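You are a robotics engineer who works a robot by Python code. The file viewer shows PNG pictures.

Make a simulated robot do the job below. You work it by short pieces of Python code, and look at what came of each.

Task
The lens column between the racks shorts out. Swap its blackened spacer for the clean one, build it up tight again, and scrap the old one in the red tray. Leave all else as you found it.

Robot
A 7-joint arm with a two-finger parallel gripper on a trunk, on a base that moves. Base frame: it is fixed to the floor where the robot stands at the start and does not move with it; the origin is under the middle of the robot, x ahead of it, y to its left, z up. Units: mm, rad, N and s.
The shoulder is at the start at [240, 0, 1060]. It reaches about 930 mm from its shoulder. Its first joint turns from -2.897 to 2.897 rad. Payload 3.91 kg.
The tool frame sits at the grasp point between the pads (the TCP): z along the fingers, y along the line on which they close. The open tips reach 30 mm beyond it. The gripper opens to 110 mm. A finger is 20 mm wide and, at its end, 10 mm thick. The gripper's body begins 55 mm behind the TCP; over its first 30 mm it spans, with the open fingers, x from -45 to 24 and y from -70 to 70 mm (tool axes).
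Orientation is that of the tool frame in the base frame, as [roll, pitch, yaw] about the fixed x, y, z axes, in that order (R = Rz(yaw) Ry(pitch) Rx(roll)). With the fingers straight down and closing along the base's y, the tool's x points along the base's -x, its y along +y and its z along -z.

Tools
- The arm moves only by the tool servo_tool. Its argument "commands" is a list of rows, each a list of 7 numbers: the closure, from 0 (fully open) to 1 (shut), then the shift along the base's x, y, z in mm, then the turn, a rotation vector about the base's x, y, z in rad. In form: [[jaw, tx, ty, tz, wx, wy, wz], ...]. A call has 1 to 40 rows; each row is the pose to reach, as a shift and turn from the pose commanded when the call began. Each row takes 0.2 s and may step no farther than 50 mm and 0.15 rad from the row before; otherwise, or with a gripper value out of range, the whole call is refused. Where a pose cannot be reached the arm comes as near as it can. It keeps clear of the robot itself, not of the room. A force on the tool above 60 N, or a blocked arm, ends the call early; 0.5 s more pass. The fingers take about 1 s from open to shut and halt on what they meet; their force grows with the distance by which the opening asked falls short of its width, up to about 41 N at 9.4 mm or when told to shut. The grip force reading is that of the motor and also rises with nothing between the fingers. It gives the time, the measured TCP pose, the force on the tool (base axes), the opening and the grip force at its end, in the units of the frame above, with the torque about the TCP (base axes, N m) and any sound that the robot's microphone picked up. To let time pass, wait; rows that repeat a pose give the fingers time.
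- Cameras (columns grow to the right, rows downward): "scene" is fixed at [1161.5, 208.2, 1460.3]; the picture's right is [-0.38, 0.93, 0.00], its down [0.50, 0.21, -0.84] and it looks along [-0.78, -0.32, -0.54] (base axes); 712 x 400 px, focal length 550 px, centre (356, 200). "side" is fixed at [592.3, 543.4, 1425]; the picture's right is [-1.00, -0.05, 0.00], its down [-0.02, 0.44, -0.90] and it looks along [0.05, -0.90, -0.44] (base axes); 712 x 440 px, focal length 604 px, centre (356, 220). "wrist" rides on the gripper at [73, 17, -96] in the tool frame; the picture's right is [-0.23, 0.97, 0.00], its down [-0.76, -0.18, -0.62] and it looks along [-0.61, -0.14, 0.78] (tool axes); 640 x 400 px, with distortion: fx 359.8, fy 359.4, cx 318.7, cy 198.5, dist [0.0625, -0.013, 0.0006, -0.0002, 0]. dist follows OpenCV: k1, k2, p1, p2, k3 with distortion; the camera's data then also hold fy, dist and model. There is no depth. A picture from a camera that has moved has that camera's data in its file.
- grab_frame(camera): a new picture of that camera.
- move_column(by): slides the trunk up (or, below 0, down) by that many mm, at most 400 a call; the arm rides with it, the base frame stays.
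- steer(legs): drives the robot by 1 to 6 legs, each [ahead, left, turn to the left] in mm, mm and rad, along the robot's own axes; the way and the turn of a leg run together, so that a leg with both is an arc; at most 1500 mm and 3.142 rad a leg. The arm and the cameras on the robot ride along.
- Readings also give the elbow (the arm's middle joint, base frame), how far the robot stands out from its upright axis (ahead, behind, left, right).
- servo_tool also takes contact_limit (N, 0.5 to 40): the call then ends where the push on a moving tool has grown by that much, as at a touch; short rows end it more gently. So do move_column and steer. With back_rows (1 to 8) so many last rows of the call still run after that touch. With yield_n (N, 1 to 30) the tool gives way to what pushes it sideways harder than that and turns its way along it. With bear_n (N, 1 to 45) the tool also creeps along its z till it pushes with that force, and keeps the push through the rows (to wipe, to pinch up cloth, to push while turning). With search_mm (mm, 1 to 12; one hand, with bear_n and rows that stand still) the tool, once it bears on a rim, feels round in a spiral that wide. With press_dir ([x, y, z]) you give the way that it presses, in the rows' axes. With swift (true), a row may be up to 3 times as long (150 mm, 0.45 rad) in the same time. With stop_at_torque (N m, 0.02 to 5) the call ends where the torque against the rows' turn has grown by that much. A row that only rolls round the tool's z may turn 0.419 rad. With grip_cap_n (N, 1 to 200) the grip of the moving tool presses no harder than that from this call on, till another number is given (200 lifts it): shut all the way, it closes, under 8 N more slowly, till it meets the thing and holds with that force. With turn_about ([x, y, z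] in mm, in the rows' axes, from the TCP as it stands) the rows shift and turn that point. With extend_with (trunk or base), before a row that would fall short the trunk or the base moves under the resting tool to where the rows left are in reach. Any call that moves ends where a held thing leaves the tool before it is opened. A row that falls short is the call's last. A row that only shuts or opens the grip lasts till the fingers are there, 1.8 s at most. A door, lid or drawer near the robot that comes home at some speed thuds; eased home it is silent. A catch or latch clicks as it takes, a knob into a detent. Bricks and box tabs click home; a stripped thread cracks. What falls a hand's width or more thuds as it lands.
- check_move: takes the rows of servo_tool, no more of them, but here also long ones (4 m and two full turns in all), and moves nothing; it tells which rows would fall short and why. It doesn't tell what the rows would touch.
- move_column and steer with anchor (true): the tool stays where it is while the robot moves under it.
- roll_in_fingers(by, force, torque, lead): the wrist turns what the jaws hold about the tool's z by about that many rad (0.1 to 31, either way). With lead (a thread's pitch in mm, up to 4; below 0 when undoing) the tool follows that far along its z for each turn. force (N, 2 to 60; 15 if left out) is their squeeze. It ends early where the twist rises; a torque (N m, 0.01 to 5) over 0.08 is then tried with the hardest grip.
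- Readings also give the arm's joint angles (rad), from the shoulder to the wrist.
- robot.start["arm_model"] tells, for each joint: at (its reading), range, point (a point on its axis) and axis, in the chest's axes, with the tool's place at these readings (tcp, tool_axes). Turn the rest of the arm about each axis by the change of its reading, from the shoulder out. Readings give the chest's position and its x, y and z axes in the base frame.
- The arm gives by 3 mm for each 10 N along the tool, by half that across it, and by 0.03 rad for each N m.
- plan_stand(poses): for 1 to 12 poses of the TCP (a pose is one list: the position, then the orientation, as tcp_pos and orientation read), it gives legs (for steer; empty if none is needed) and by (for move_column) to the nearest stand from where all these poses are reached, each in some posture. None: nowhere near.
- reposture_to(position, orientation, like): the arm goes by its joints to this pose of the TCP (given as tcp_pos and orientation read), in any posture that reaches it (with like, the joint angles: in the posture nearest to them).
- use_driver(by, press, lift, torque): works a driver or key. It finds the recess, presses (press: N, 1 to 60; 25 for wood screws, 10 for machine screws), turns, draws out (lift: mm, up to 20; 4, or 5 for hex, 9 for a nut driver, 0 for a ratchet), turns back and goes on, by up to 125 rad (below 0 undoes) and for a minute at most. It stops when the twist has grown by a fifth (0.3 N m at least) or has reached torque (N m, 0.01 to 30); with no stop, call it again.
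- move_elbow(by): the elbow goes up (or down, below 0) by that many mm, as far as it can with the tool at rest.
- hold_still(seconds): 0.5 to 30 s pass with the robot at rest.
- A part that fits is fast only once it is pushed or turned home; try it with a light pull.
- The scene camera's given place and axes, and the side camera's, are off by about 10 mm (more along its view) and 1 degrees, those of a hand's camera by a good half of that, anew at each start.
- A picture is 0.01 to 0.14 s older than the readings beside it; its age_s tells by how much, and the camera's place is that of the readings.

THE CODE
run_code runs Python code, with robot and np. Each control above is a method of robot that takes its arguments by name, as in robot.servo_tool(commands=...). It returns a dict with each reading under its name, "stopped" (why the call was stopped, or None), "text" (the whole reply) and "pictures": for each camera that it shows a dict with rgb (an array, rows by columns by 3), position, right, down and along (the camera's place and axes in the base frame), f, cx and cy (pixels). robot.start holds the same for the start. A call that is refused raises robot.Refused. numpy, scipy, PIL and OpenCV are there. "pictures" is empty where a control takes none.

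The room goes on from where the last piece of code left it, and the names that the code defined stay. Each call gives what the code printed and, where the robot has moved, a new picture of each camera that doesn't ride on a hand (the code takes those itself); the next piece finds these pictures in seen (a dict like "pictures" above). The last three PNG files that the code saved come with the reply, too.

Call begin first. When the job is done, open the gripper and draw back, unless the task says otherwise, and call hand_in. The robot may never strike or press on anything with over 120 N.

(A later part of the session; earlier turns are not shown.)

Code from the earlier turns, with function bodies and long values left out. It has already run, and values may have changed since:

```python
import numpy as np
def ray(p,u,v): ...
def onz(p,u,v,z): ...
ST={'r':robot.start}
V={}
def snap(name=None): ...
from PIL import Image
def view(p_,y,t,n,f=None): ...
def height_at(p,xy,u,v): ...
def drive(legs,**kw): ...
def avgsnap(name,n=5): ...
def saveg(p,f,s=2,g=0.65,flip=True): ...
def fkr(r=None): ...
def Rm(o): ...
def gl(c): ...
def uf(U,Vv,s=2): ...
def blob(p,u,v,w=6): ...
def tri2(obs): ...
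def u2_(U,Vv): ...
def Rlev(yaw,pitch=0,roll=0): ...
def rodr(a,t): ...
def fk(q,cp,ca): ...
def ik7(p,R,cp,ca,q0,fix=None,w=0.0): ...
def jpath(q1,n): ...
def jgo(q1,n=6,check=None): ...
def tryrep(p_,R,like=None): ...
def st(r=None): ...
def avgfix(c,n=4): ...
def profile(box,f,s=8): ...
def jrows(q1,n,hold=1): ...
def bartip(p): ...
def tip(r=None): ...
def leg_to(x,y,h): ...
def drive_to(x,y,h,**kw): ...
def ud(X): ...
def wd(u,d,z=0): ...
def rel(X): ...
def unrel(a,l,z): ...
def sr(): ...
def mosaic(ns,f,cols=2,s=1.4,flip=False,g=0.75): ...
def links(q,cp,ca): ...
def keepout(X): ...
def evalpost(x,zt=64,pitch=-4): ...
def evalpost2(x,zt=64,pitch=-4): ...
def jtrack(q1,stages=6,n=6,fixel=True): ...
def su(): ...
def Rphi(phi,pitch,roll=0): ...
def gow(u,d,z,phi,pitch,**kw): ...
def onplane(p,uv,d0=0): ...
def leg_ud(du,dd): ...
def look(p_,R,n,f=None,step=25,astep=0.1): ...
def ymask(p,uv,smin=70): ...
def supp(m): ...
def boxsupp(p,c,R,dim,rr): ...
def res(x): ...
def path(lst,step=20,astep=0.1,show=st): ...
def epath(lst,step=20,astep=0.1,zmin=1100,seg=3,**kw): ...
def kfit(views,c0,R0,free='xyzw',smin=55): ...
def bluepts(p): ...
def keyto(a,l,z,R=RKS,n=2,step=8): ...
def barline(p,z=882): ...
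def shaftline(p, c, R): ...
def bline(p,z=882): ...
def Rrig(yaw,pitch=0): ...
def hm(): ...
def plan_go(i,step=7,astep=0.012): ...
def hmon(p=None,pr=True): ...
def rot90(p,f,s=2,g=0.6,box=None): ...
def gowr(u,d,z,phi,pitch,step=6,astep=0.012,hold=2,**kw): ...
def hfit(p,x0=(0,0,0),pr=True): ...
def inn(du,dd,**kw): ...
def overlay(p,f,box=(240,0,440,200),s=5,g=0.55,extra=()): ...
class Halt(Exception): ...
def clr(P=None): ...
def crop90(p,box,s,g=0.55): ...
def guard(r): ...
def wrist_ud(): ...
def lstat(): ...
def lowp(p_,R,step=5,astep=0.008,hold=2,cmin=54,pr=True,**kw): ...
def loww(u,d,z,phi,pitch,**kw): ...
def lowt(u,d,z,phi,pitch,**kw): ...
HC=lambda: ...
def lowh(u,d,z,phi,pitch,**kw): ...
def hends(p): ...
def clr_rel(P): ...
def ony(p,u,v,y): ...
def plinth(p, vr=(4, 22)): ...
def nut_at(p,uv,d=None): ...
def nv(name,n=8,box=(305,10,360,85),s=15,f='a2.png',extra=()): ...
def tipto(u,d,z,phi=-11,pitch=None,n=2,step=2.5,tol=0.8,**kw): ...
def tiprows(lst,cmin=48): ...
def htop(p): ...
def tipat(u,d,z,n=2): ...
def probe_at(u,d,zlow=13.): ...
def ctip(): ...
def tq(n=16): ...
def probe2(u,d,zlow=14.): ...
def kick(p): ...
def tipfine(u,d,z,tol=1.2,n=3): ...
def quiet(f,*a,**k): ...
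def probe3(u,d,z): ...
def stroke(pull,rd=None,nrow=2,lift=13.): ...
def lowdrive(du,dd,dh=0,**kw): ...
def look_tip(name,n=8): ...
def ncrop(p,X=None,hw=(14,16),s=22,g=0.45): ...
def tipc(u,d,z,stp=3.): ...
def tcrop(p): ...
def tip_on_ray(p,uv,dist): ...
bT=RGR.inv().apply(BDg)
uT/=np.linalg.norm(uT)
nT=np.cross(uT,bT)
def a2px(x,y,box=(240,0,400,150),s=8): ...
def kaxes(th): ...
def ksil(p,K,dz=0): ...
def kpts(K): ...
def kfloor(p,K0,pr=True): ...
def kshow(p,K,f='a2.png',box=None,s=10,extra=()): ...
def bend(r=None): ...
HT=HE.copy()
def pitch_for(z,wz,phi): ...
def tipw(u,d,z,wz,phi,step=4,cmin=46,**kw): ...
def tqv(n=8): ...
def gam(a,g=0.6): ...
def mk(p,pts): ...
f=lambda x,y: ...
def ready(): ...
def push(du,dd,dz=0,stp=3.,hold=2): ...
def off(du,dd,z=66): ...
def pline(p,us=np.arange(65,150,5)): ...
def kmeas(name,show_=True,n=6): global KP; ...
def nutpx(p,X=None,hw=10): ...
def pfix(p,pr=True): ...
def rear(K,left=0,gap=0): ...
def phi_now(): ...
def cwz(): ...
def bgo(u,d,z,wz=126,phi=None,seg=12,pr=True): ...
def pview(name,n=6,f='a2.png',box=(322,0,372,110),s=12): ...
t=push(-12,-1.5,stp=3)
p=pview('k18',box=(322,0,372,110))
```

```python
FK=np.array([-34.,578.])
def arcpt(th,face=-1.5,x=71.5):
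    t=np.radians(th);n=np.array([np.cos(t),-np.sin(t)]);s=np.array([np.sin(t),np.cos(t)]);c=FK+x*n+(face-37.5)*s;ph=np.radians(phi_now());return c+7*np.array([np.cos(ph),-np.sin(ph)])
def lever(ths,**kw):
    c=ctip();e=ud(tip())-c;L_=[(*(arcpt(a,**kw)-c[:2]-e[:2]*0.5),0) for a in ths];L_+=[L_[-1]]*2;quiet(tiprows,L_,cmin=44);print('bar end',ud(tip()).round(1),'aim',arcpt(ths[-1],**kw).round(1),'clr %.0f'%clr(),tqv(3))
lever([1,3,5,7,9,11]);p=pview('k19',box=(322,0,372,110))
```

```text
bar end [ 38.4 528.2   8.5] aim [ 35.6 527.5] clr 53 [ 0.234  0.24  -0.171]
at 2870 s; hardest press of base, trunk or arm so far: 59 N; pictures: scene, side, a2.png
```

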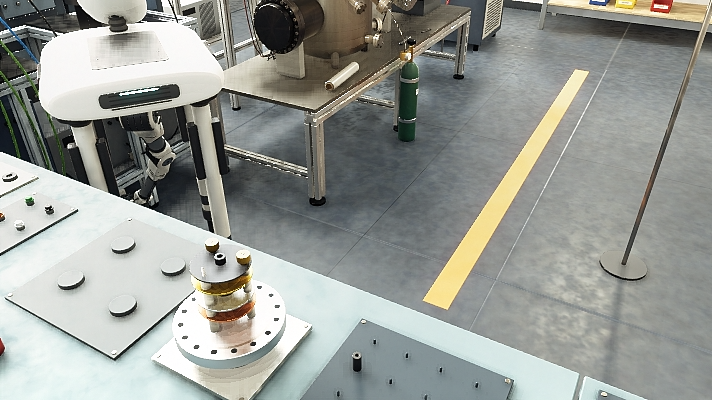

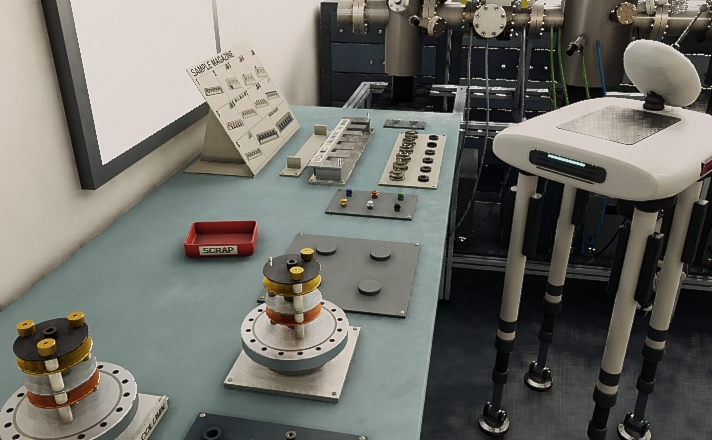

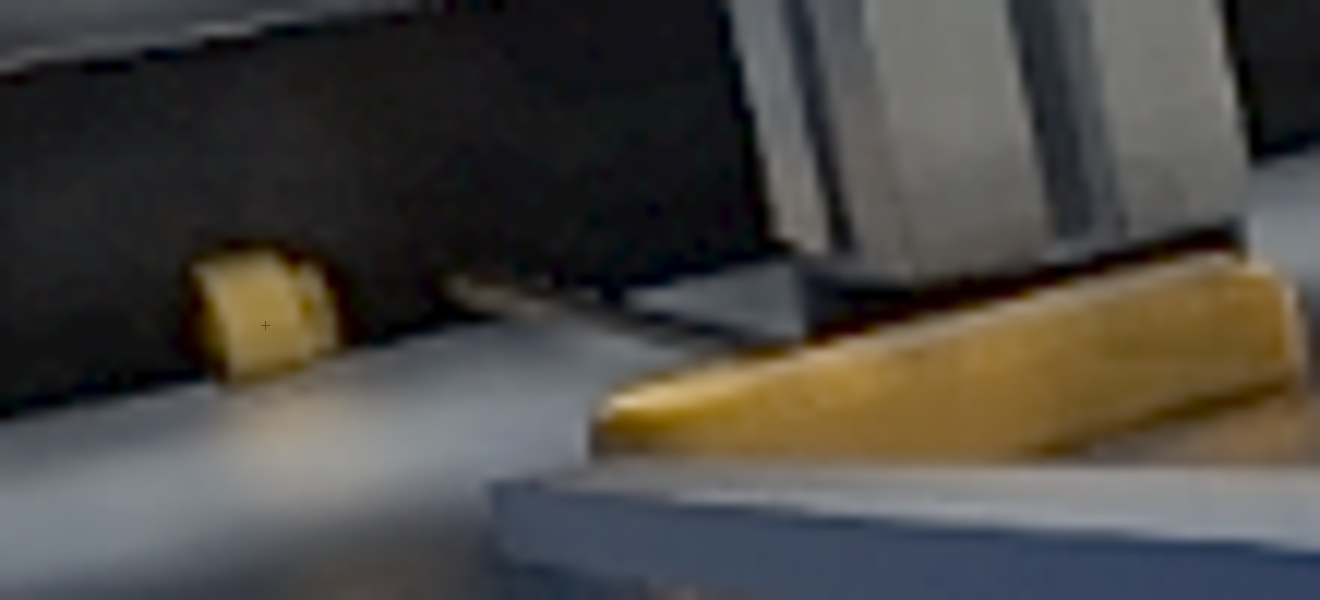

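```python
lever([13,15,17,19,20.5]);p=pview('k20',box=(322,0,372,110))
Image.fromarray(np.hstack([ncrop(V['k19'],s=18,hw=(14,22)),ncrop(p,s=18,hw=(14,22))])).save('a3.png')
```

```text
bar end [ 26.5 517.1  10.6] aim [ 26.2 517.9] clr 53 [ 0.295  0.23  -0.13 ]
at 2873 s; hardest press of base, trunk or arm so far: 59 N; pictures: scene, side, a2.png, a3.png
```

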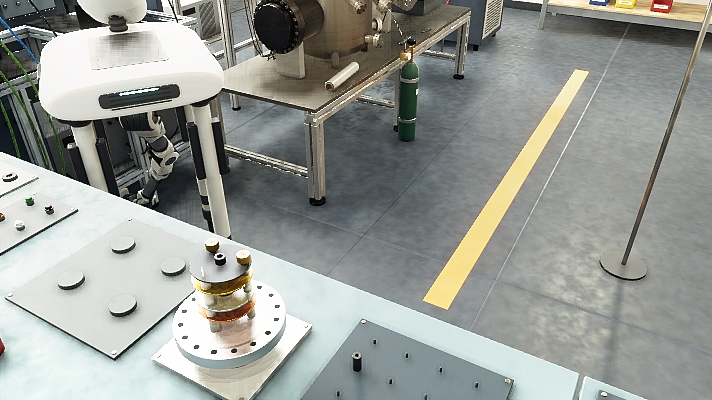

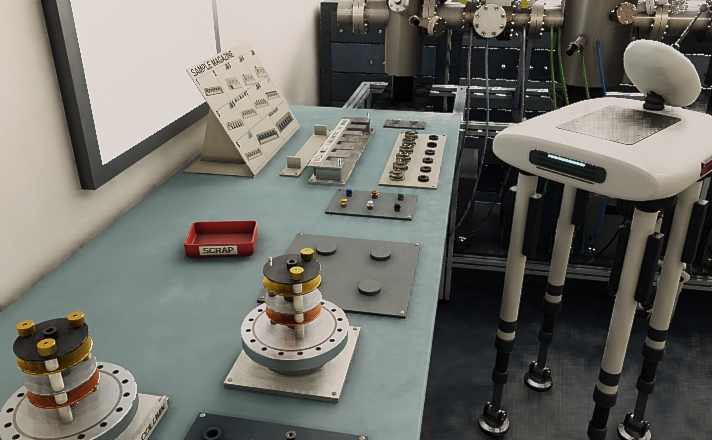

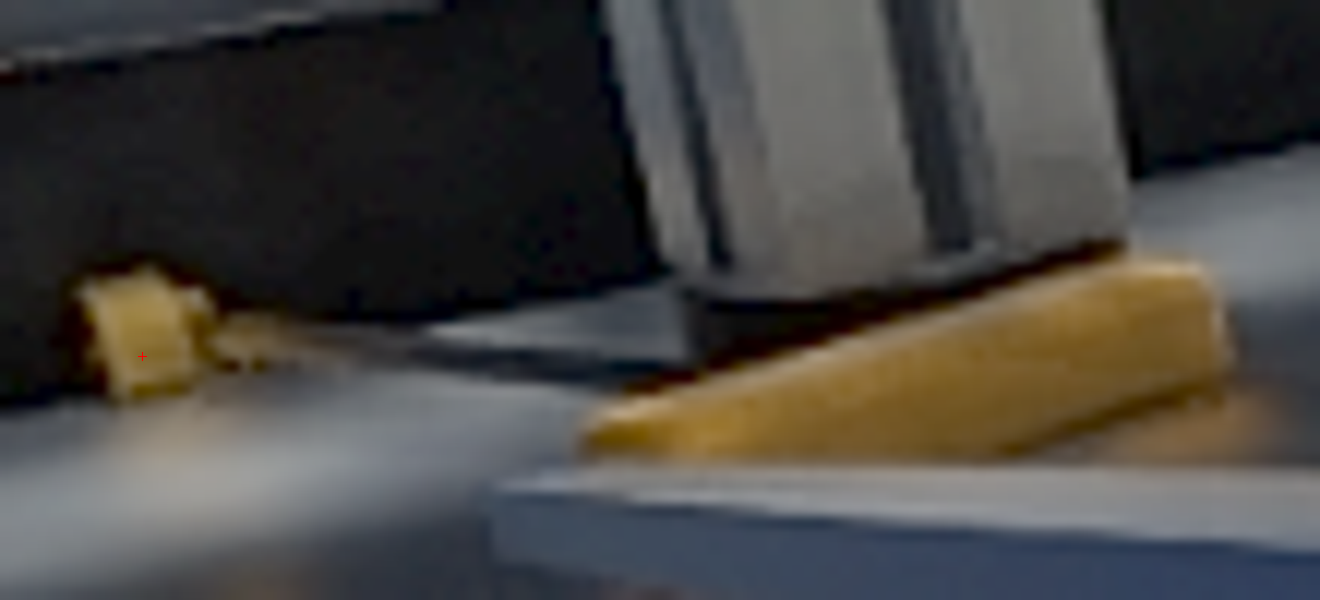

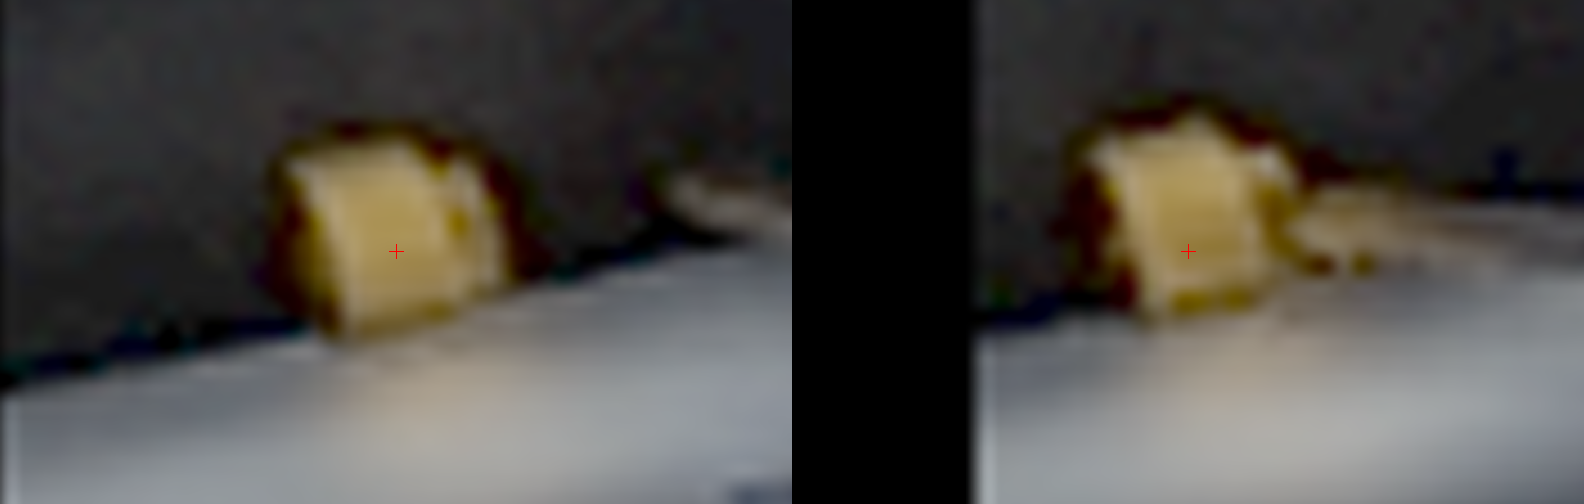

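```python
lever([22,23.5,25,26.5,28]);p=pview('k21',box=(322,0,372,110),f='a1.png')
off(4,-2,70);bgo(52,515,74,126,-10)
p=pfix(avgsnap('k22',8));V['k22']=p
Image.fromarray(np.vstack([ncrop(V['k17'],X=(20,600,8),s=12,hw=(20,60)),ncrop(p,X=(20,600,8),s=12,hw=(20,60))])).save('a2.png')
Image.fromarray(np.hstack([ncrop(V['k17'],s=18,hw=(14,22)),ncrop(p,s=18,hw=(14,22))])).save('a3.png')
```

```text
bar end [ 18.5 511.8   9.6] aim [ 17.7 511.5] clr 52 [ 0.327  0.313 -0.811]
up at [ 22.1 508.8  71.2] clr 49
min clr 49
q [ 0.47  0.78 -2.26  0.85 -1.69 -0.88 -1.74] h 696.2 clr 49 base [ 442. -624.] el [  99. -304.  423.] wr [ 118.8 -100.   125.9] phi -9.73 pitch -4.65 tip [ 54.1 515.   73.5]
   plinth line off by 0.55 px (16), nut sideways 0.00
at 2881 s; hardest press of base, trunk or arm so far: 59 N; pictures: scene, side, a1.png, a2.png, a3.png
```

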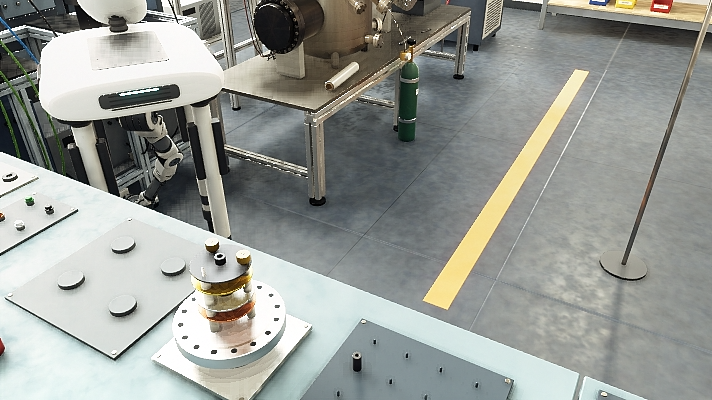

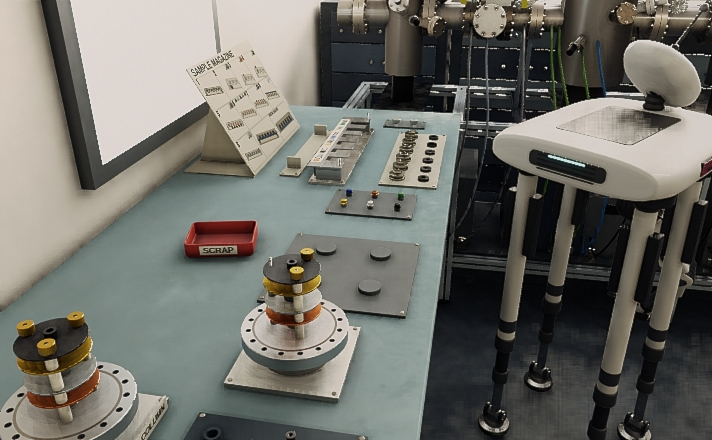

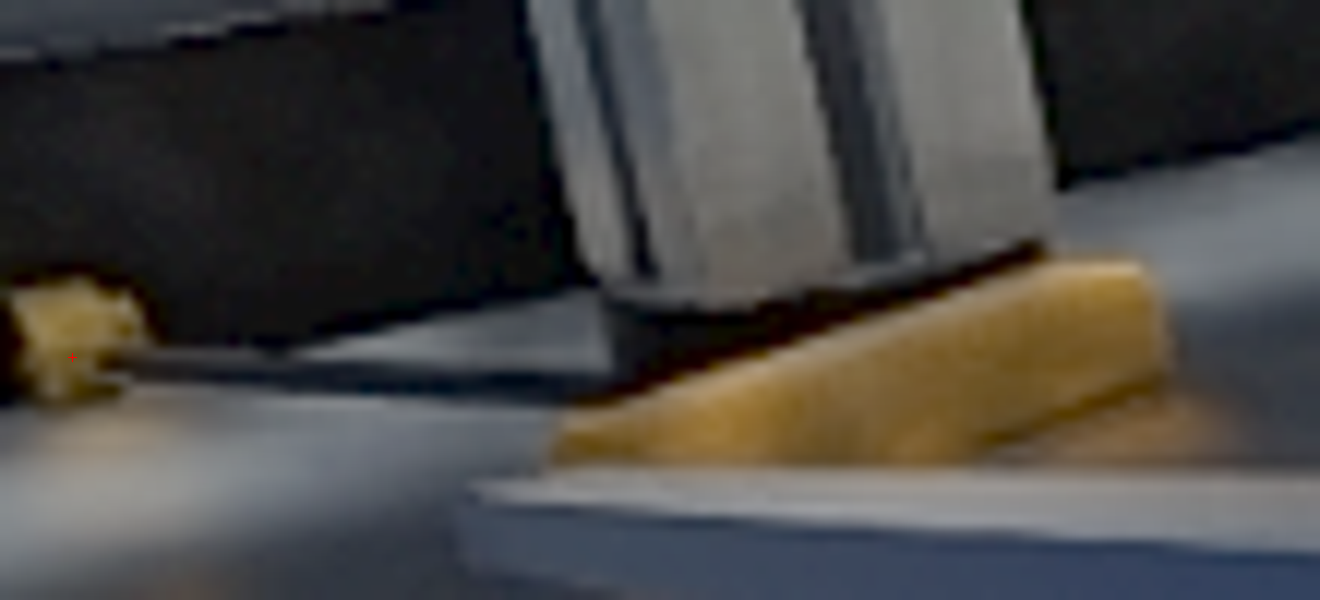

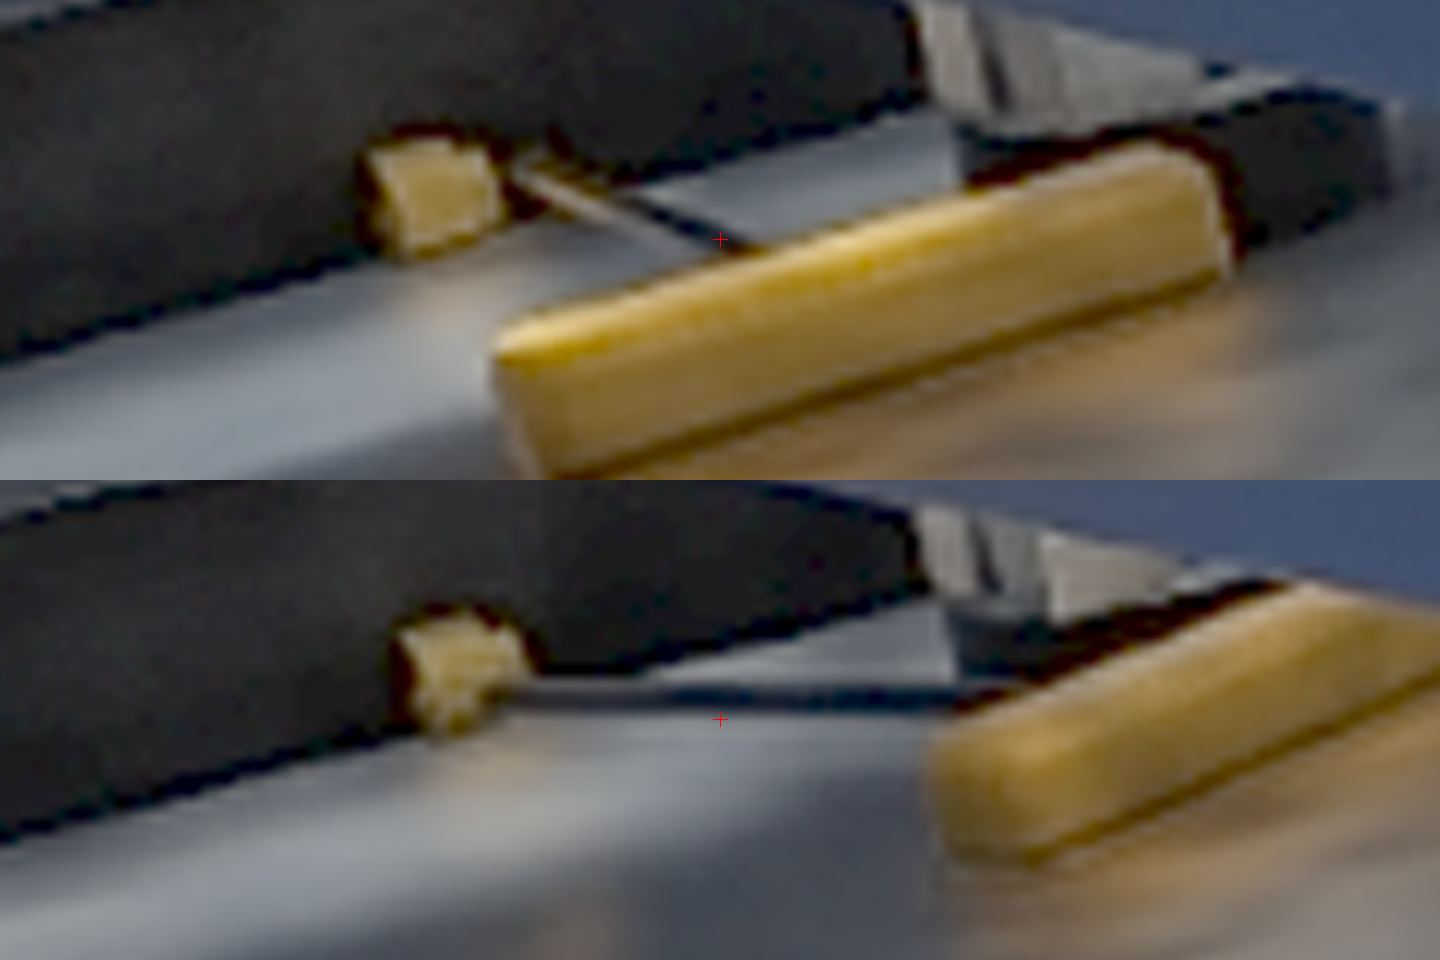

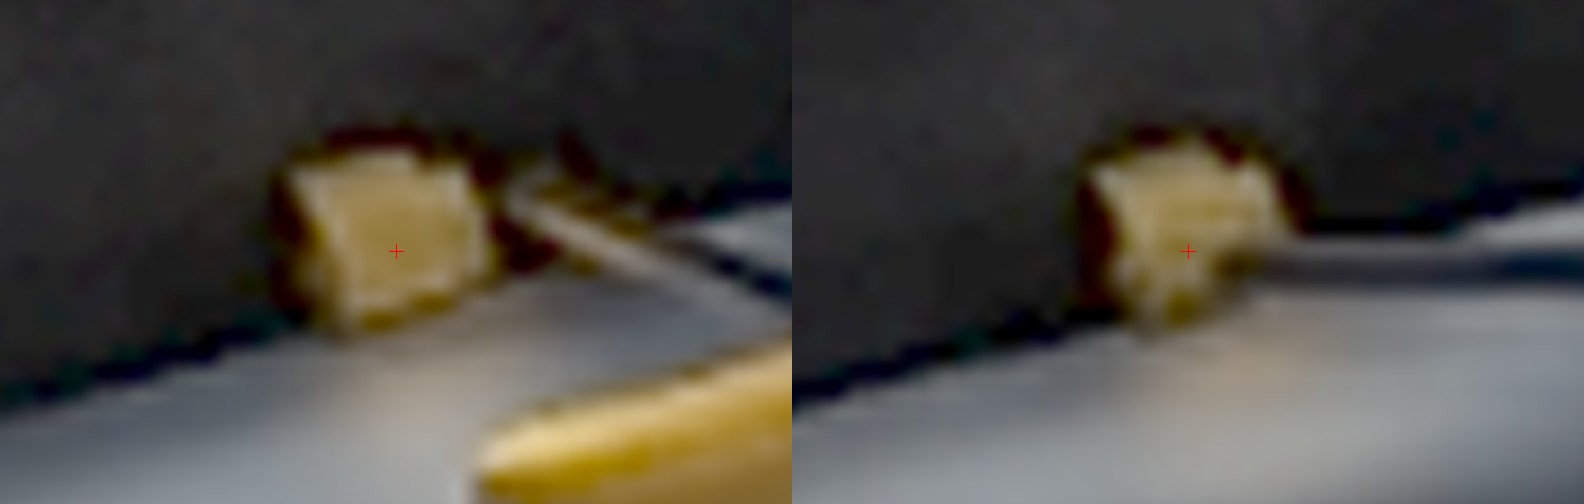

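```python
if clr()<49.2: bgo(50,530,60,127,-9)
lowdrive(0,-200)
c=ctip();bgo(c[0],c[1],90,165,-9)
lowdrive(0,-420)
c=ctip();bgo(c[0]+120,c[1],90,165,5)
p=snap('m2');rot90(p,'a1.png',s=2)
```

```text
min clr 51
q [ 0.41  0.79 -2.24  0.78 -1.7  -0.85 -1.66] h 696.2 clr 53 base [ 442. -624.] el [ 105. -289.  426.] wr [106.5 -84.6 126.7] phi -9.12 pitch -6.02 tip [ 48.6 529.7  59.7]
after drive clr 54
q [ 0.4   0.78 -2.24  0.77 -1.7  -0.86 -1.66] h 696.2 clr 54 base [ 445. -823.] el [ 106. -487.  426.] wr [ 106.9 -284.2  126.1] phi -9.00 pitch -6.02 tip [ 50.3 330.2  59.1]
min clr 59
q [ 0.54  0.86 -2.25  1.   -1.65 -0.77 -1.8 ] h 696.2 clr 67 base [ 445. -823.] el [  70. -508.  445.] wr [ 106.8 -282.5  164.2] phi -9.01 pitch -6.63 tip [ 50.2 331.1  90.4]
after drive clr 66
q [ 0.56  0.87 -2.27  1.02 -1.66 -0.77 -1.79] h 697.0 clr 68 base [  436. -1249.] el [  61. -933.  449.] wr [  95.1 -710.4  165.5] phi -8.99 pitch -7.00 tip [ 38.8 -97.2  87.9]
min clr 67
q [ 0.52  0.91 -2.3   0.94 -2.01 -0.79 -1.47] h 694.9 clr 75 base [  436. -1249.] el [  58. -921.  456.] wr [  64.7 -704.5  165.8] phi 5.21 pitch -6.98 tip [160.5 -96.2  88.3]
at 2905 s; hardest press of base, trunk or arm so far: 59 N; pictures: scene, side, a1.png
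```

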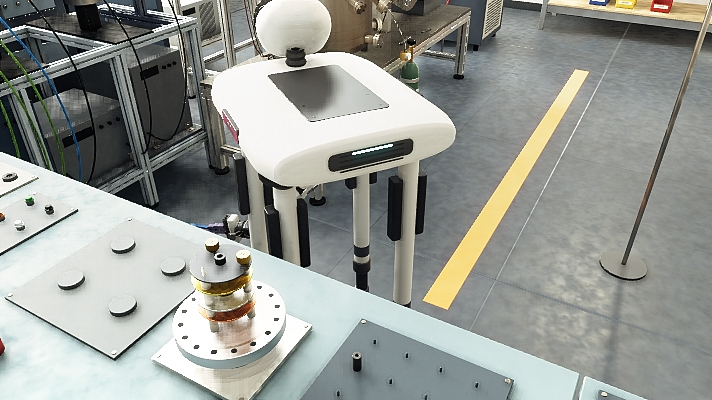

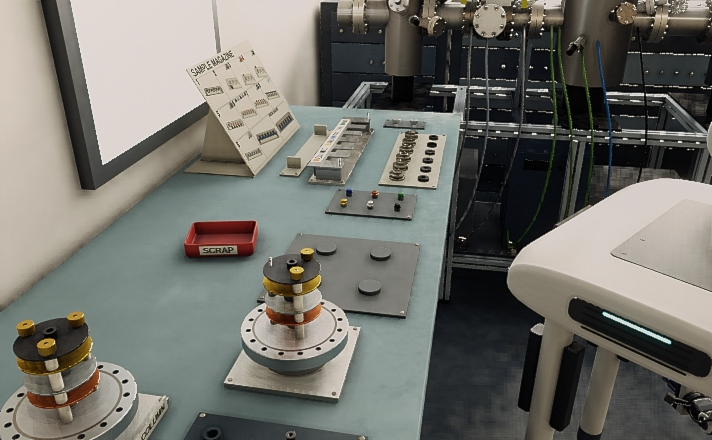

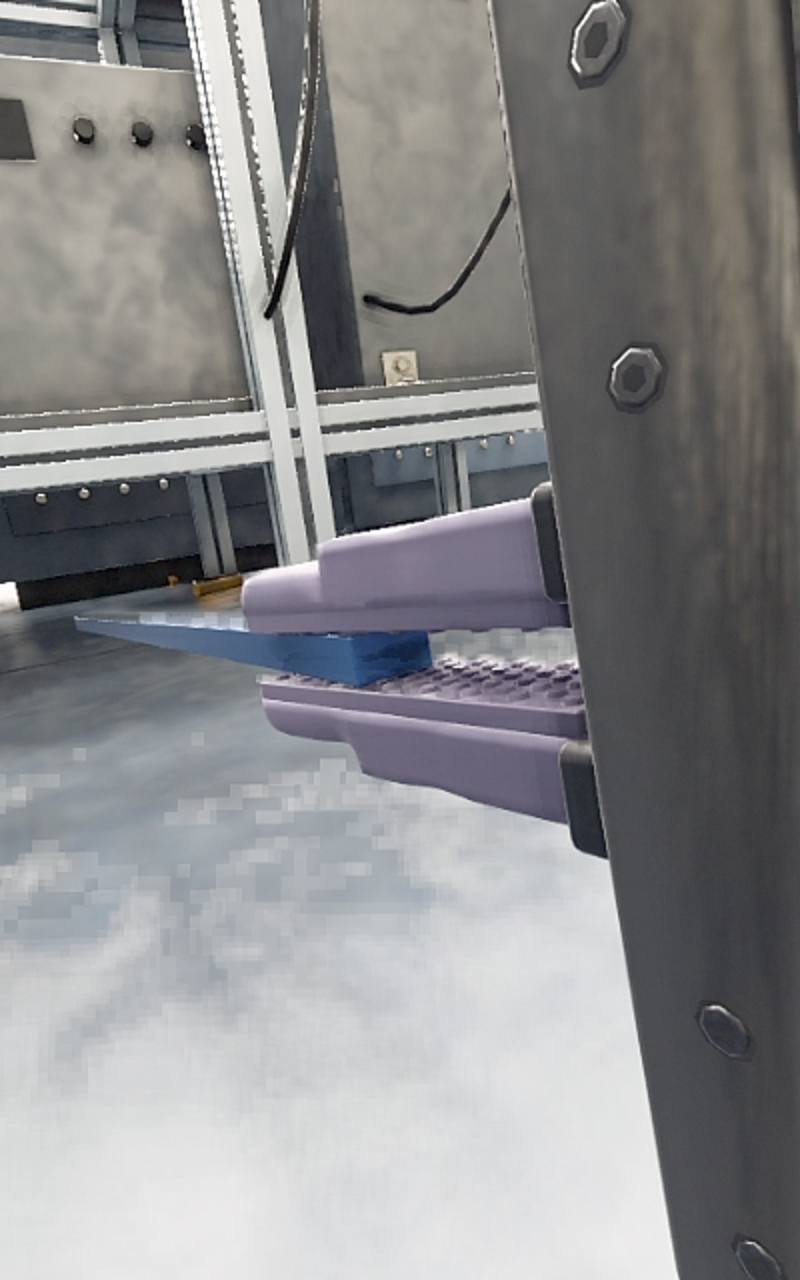

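```python
def barend(p,show_=False):
    # left edge of the bar against the background gives its line; the end is where that line stops
    overlay(p,'a3.png',box=(315,20,345,70),s=24,extra=[(p['tcp']+Rm(p['ori']).apply(HT+a*nT+b*uT),(255,0,0)) for a,b in((7,4),(7,-4),(-7,4))])
HE=418*bT+9.6*nT+(-2.1)*uT;HT=HE.copy()
c=ctip();bgo(c[0]+150,c[1]+15,90,165,9,seg=30)
b=ud([*ST['r']['robot x, y, heading'][:2],0]);w=wrist_ud();print(w-b)
lowdrive(-230-w[0],0)
p=avgsnap('m3',4);rot90(p,'a1.png',s=2);barend(p)
```

```text
min clr 58
q [ 0.44  0.8  -2.18  1.04 -1.98 -0.68 -1.67] h 695.9 clr 58 base [  436. -1249.] el [  93. -911.  432.] wr [ 173.  -681.6  164.6] phi 9.08 pitch -6.70 tip [317.6 -82.   90.4]
[-263.26201267  567.09571534  164.55359507]
after drive clr 57
q [ 0.4   0.8  -2.16  1.01 -1.97 -0.68 -1.66] h 695.5 clr 57 base [   27. -1248.] el [-313. -908.  431.] wr [-235.8 -677.6  162.6] phi 8.84 pitch -6.63 tip [-93.7 -77.4  89.1]
at 2916 s; hardest press of base, trunk or arm so far: 59 N; pictures: scene, side, a1.png, a3.png
```

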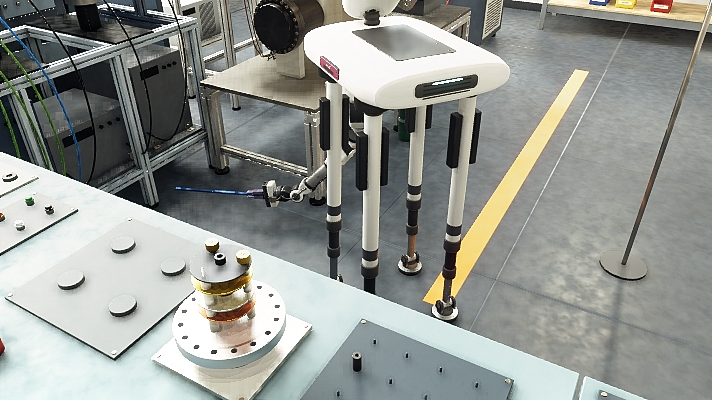

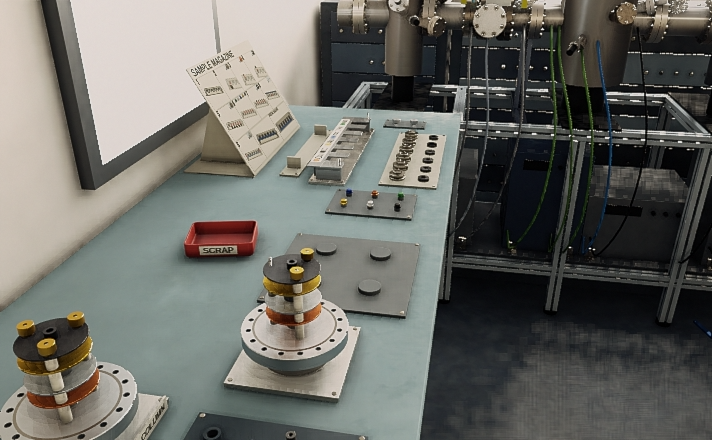

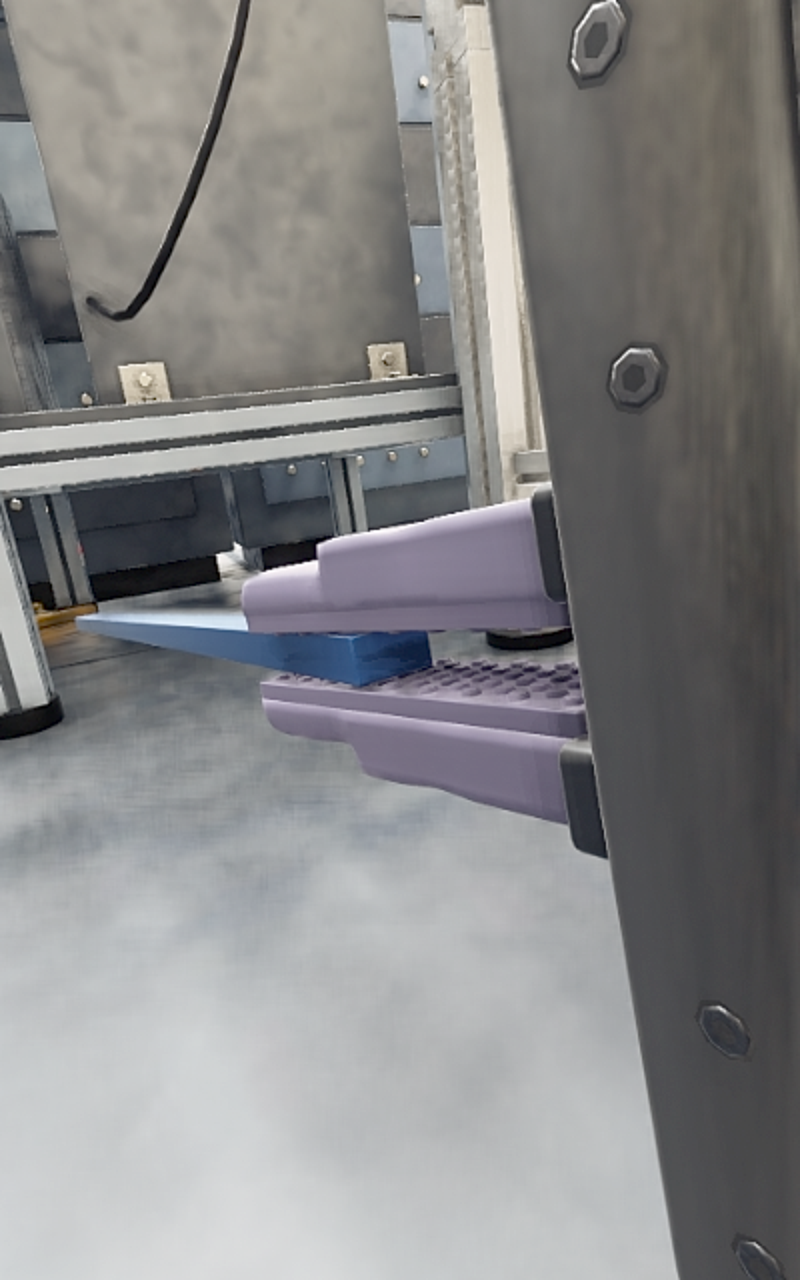

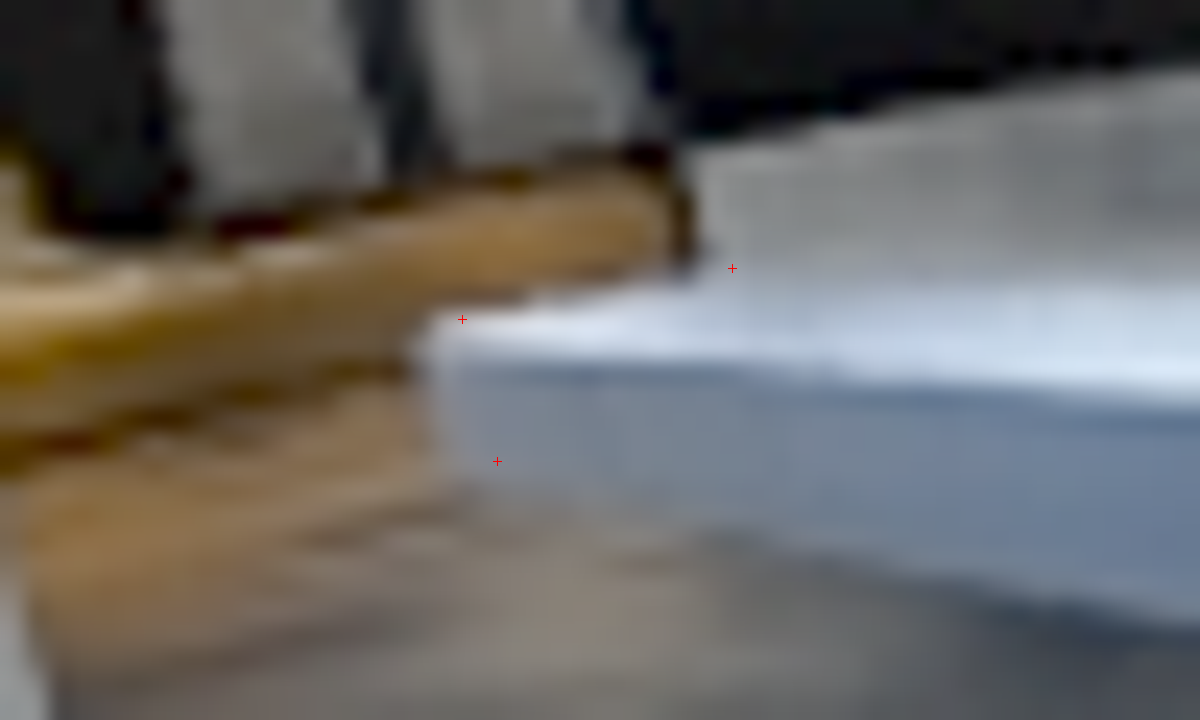

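```python
HE=418*bT+11*nT+(-3)*uT;HT=HE.copy()
sc=seen['scene']
a=sc['rgb'][60:230,120:400];Image.fromarray(a).resize((280*5,170*5),Image.BICUBIC).save('a1.png')
for nm,uv in(('table near leg',(317,203)),('table far leg',(220,170)),('frame leg',(151,205))):
    print(nm,ud(onz(sc,*uv,0)).round(0))
o,dr=ray(sc,200,86);X=ud(onz(sc,220,170,0));
for z in(500,550,600,650): print(z,ud(onz(sc,199,85,z)).round(0),ud(onz(sc,313,111,z)).round(0))
print([ud(x).round(0) for x in fkr()[0]])
```

```text
table near leg [-425. -628.    0.]
table far leg [-448.   -1.    0.]
frame leg [-23.  65.   0.]
500 [-386.  -11.  500.] [-391. -652.  500.]
550 [-291. -108.  550.] [-295. -716.  550.]
600 [-195. -205.  600.] [-200. -779.  600.]
650 [-100. -302.  650.] [-105. -843.  650.]
[array([ -115., -1056.,   795.]), array([ -115., -1056.,   695.]), array([ -182., -1017.,   620.]), array([-313., -908.,  431.]), array([-310., -834.,  336.]), array([-236., -678.,  162.]), array([-213., -613.,  154.])]
at 2916 s; hardest press of base, trunk or arm so far: 59 N; pictures: a1.png
```

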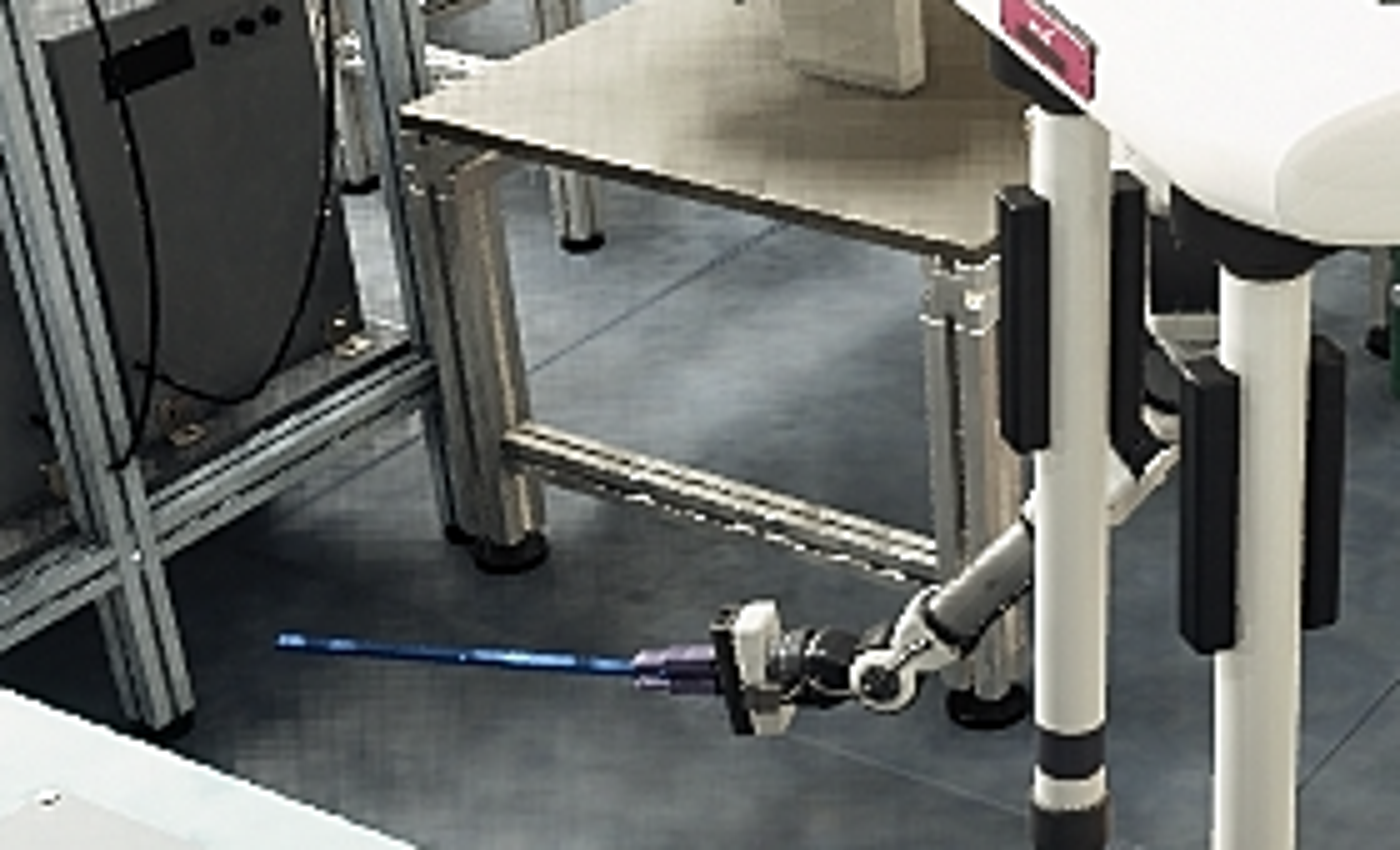

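```python
c=ctip();bgo(c[0]-90,c[1]-10,90,165,7,seg=30)
w=wrist_ud();lowdrive(-213-w[0],0)
lowdrive(0,395)
p=avgsnap('m4',4);rot90(p,'a1.png',s=2)
```

```text
min clr 60
q [ 0.47  0.87 -2.24  0.96 -2.01 -0.75 -1.52] h 695.5 clr 67 base [   27. -1248.] el [-337. -917.  446.] wr [-304.9 -693.4  163.1] phi 6.98 pitch -6.53 tip [-181.   -89.    89.7]
after drive clr 65
q [ 0.48  0.88 -2.26  0.95 -2.02 -0.76 -1.5 ] h 696.2 clr 67 base [  117. -1247.] el [-246. -918.  449.] wr [-220.5 -696.5  162.5] phi 6.98 pitch -6.53 tip [-96.6 -92.1  89.1]
after drive clr 72
q [ 0.49  0.87 -2.26  0.98 -2.01 -0.75 -1.54] h 696.0 clr 67 base [ 121. -855.] el [-245. -529.  448.] wr [-210.8 -306.5  165.1] phi 6.87 pitch -6.59 tip [-88. 298.  91.]
at 2929 s; hardest press of base, trunk or arm so far: 59 N; pictures: scene, side, a1.png
```

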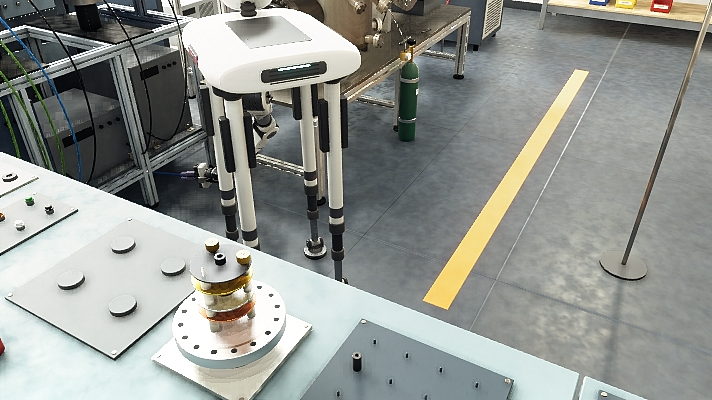

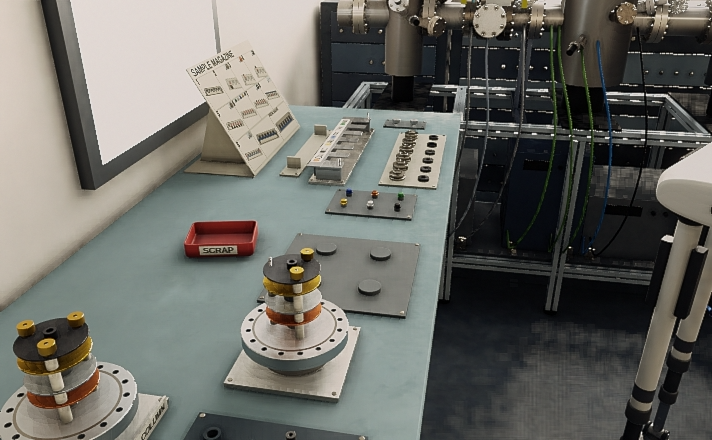

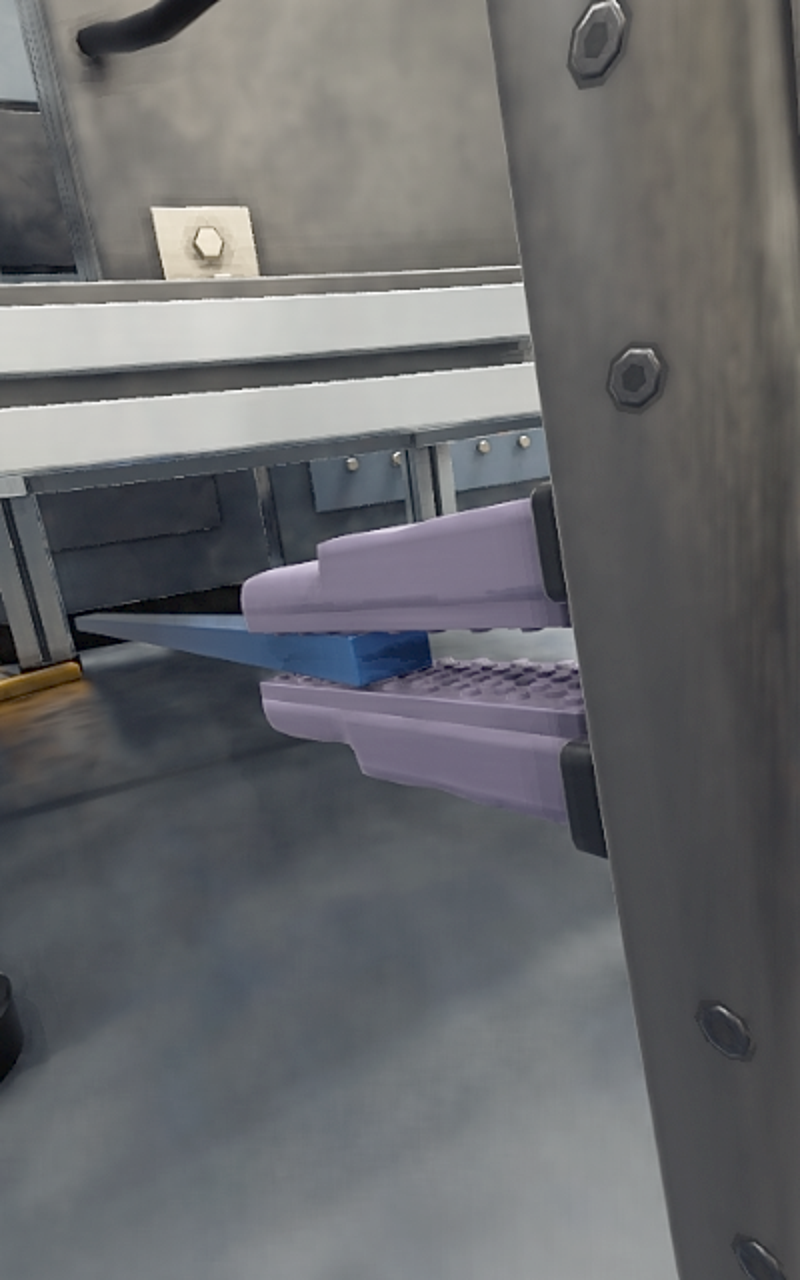

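```python
c=ctip();bgo(c[0]+10,c[1]+15,70,127,8,seg=30)
lowdrive(0,185)
bgo(-25,490,74,126,13,seg=25)
p=avgsnap('k23',8);KP=np.array([-27,528,23.]);K,ths=kfloor(p,KP);kshow(p,KP,box=(285,0,345,100),s=14)
```

```text
min clr 54
q [ 0.26  0.78 -2.21  0.62 -2.04 -0.91 -1.35] h 696.5 clr 54 base [ 121. -855.] el [-189. -491.  427.] wr [-212.3 -291.1  127.6] phi 8.02 pitch -5.09 tip [-77.1 312.6  70. ]
after drive clr 56
q [ 0.25  0.78 -2.2   0.65 -2.04 -0.89 -1.39] h 696.5 clr 58 base [ 129. -673.] el [-186. -308.  425.] wr [-198.1 -104.6  127.6] phi 8.56 pitch -5.01 tip [-57.2 497.9  70.5]
min clr 58
q [ 0.19  0.78 -2.24  0.55 -2.08 -0.97 -1.28] h 696.5 clr 58 base [ 129. -673.] el [-175. -298.  425.] wr [-212.  -100.1  125.1] phi 12.86 pitch -4.39 tip [-26.2 490.6  74.7]
key handle [ 17.5 615.8   9.9] res 2.23 grow -14.83 shaft angle 14.2 (contrast 15.6)
at 2939 s; hardest press of base, trunk or arm so far: 59 N; pictures: scene, side, a2.png
```

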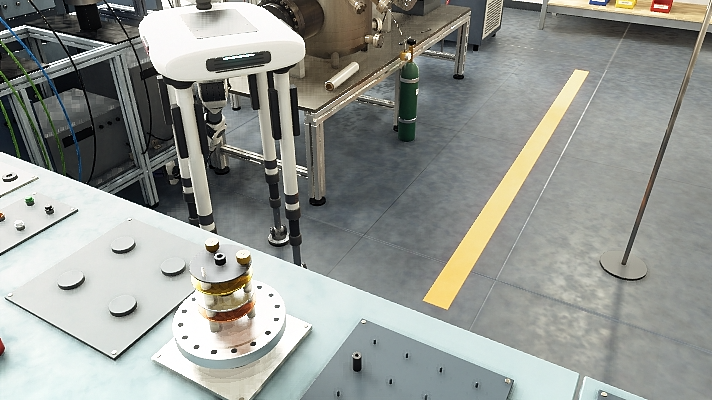

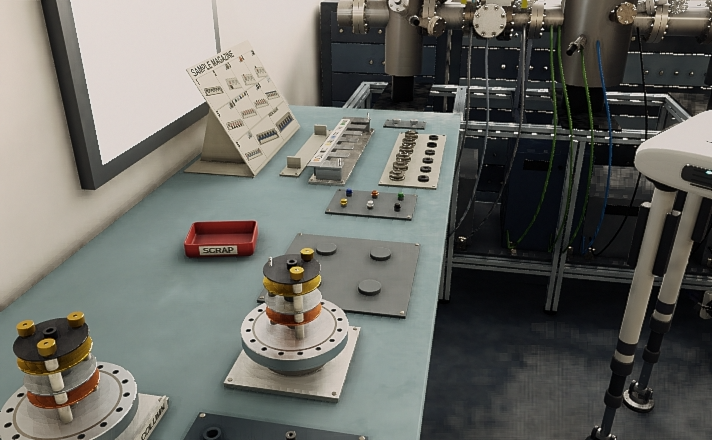

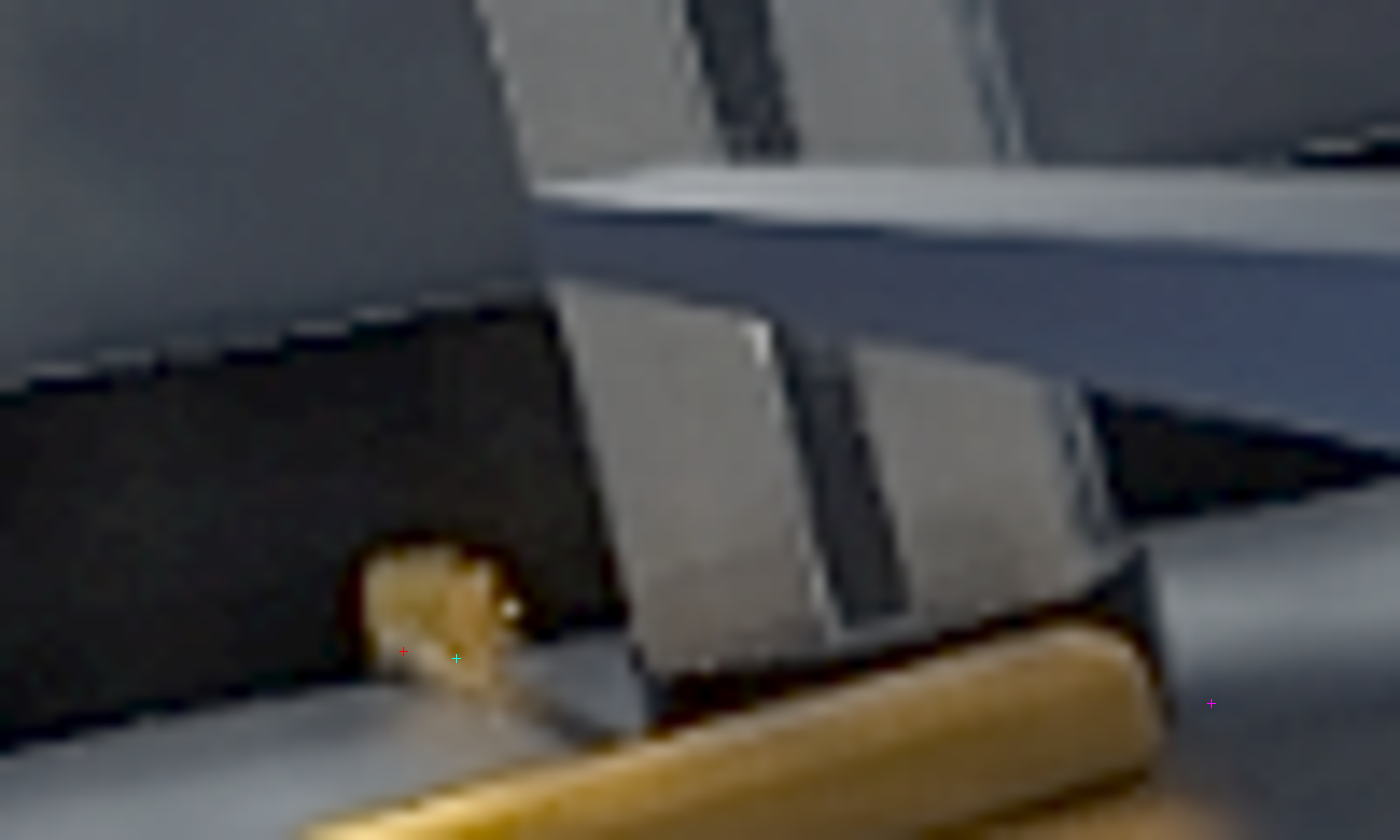

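```python
bgo(-80,520,50,127,14,seg=25)
print(ud(fkr()[0][3]).round(0))
if clr()>=49: lowdrive(-35,20)
bgo(-82,541,35,127,14,seg=25)
t=quiet(tipfine,-82,541,9,1.5,2);print(t);lstat()
p=pview('k24',box=(322,0,372,90),f='a1.png')
push(8,0);push(28,-12);print(tqv(3));p=pview('k25',box=(322,0,372,90))
```

```text
predicted clearance 50 err 11.1 [ 0.01  0.74 -2.23  0.2  -2.1  -1.04 -1.03]

Traceback (most recent call last):
  File "code270", line 13, in quiet
    with contextlib.redirect_stdout(b): return f(*a,**k)
                                               ~^^^^^^^^
  File "code305", line 5, in tipw
    return lowt(u,d,z,phi,pitch_for(z,wz,phi),step=step,astep=0.008,hold=2,cmin=cmin,**kw)
  File "code245", line 22, in lowt
    R=Rrig(-96.6+phi,pitch);return lowp(wd(u,d,z)-R.apply(HT),R,**kw)
                                   ~~~~^^^^^^^^^^^^^^^^^^^^^^^^^^^^^^
  File "code245", line 13, in lowp
    if clr(P)<cmin or e>3: print('predicted clearance %.0f err %.1f'%(clr(P),e),q.round(2));raise Halt('too near the base')
                                                                                            ^^^^^^^^^^^^^^^^^^^^^^^^^^^^^^^
Halt: too near the base
at 2941 s; hardest press of base, trunk or arm so far: 59 N; pictures: scene, side
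```

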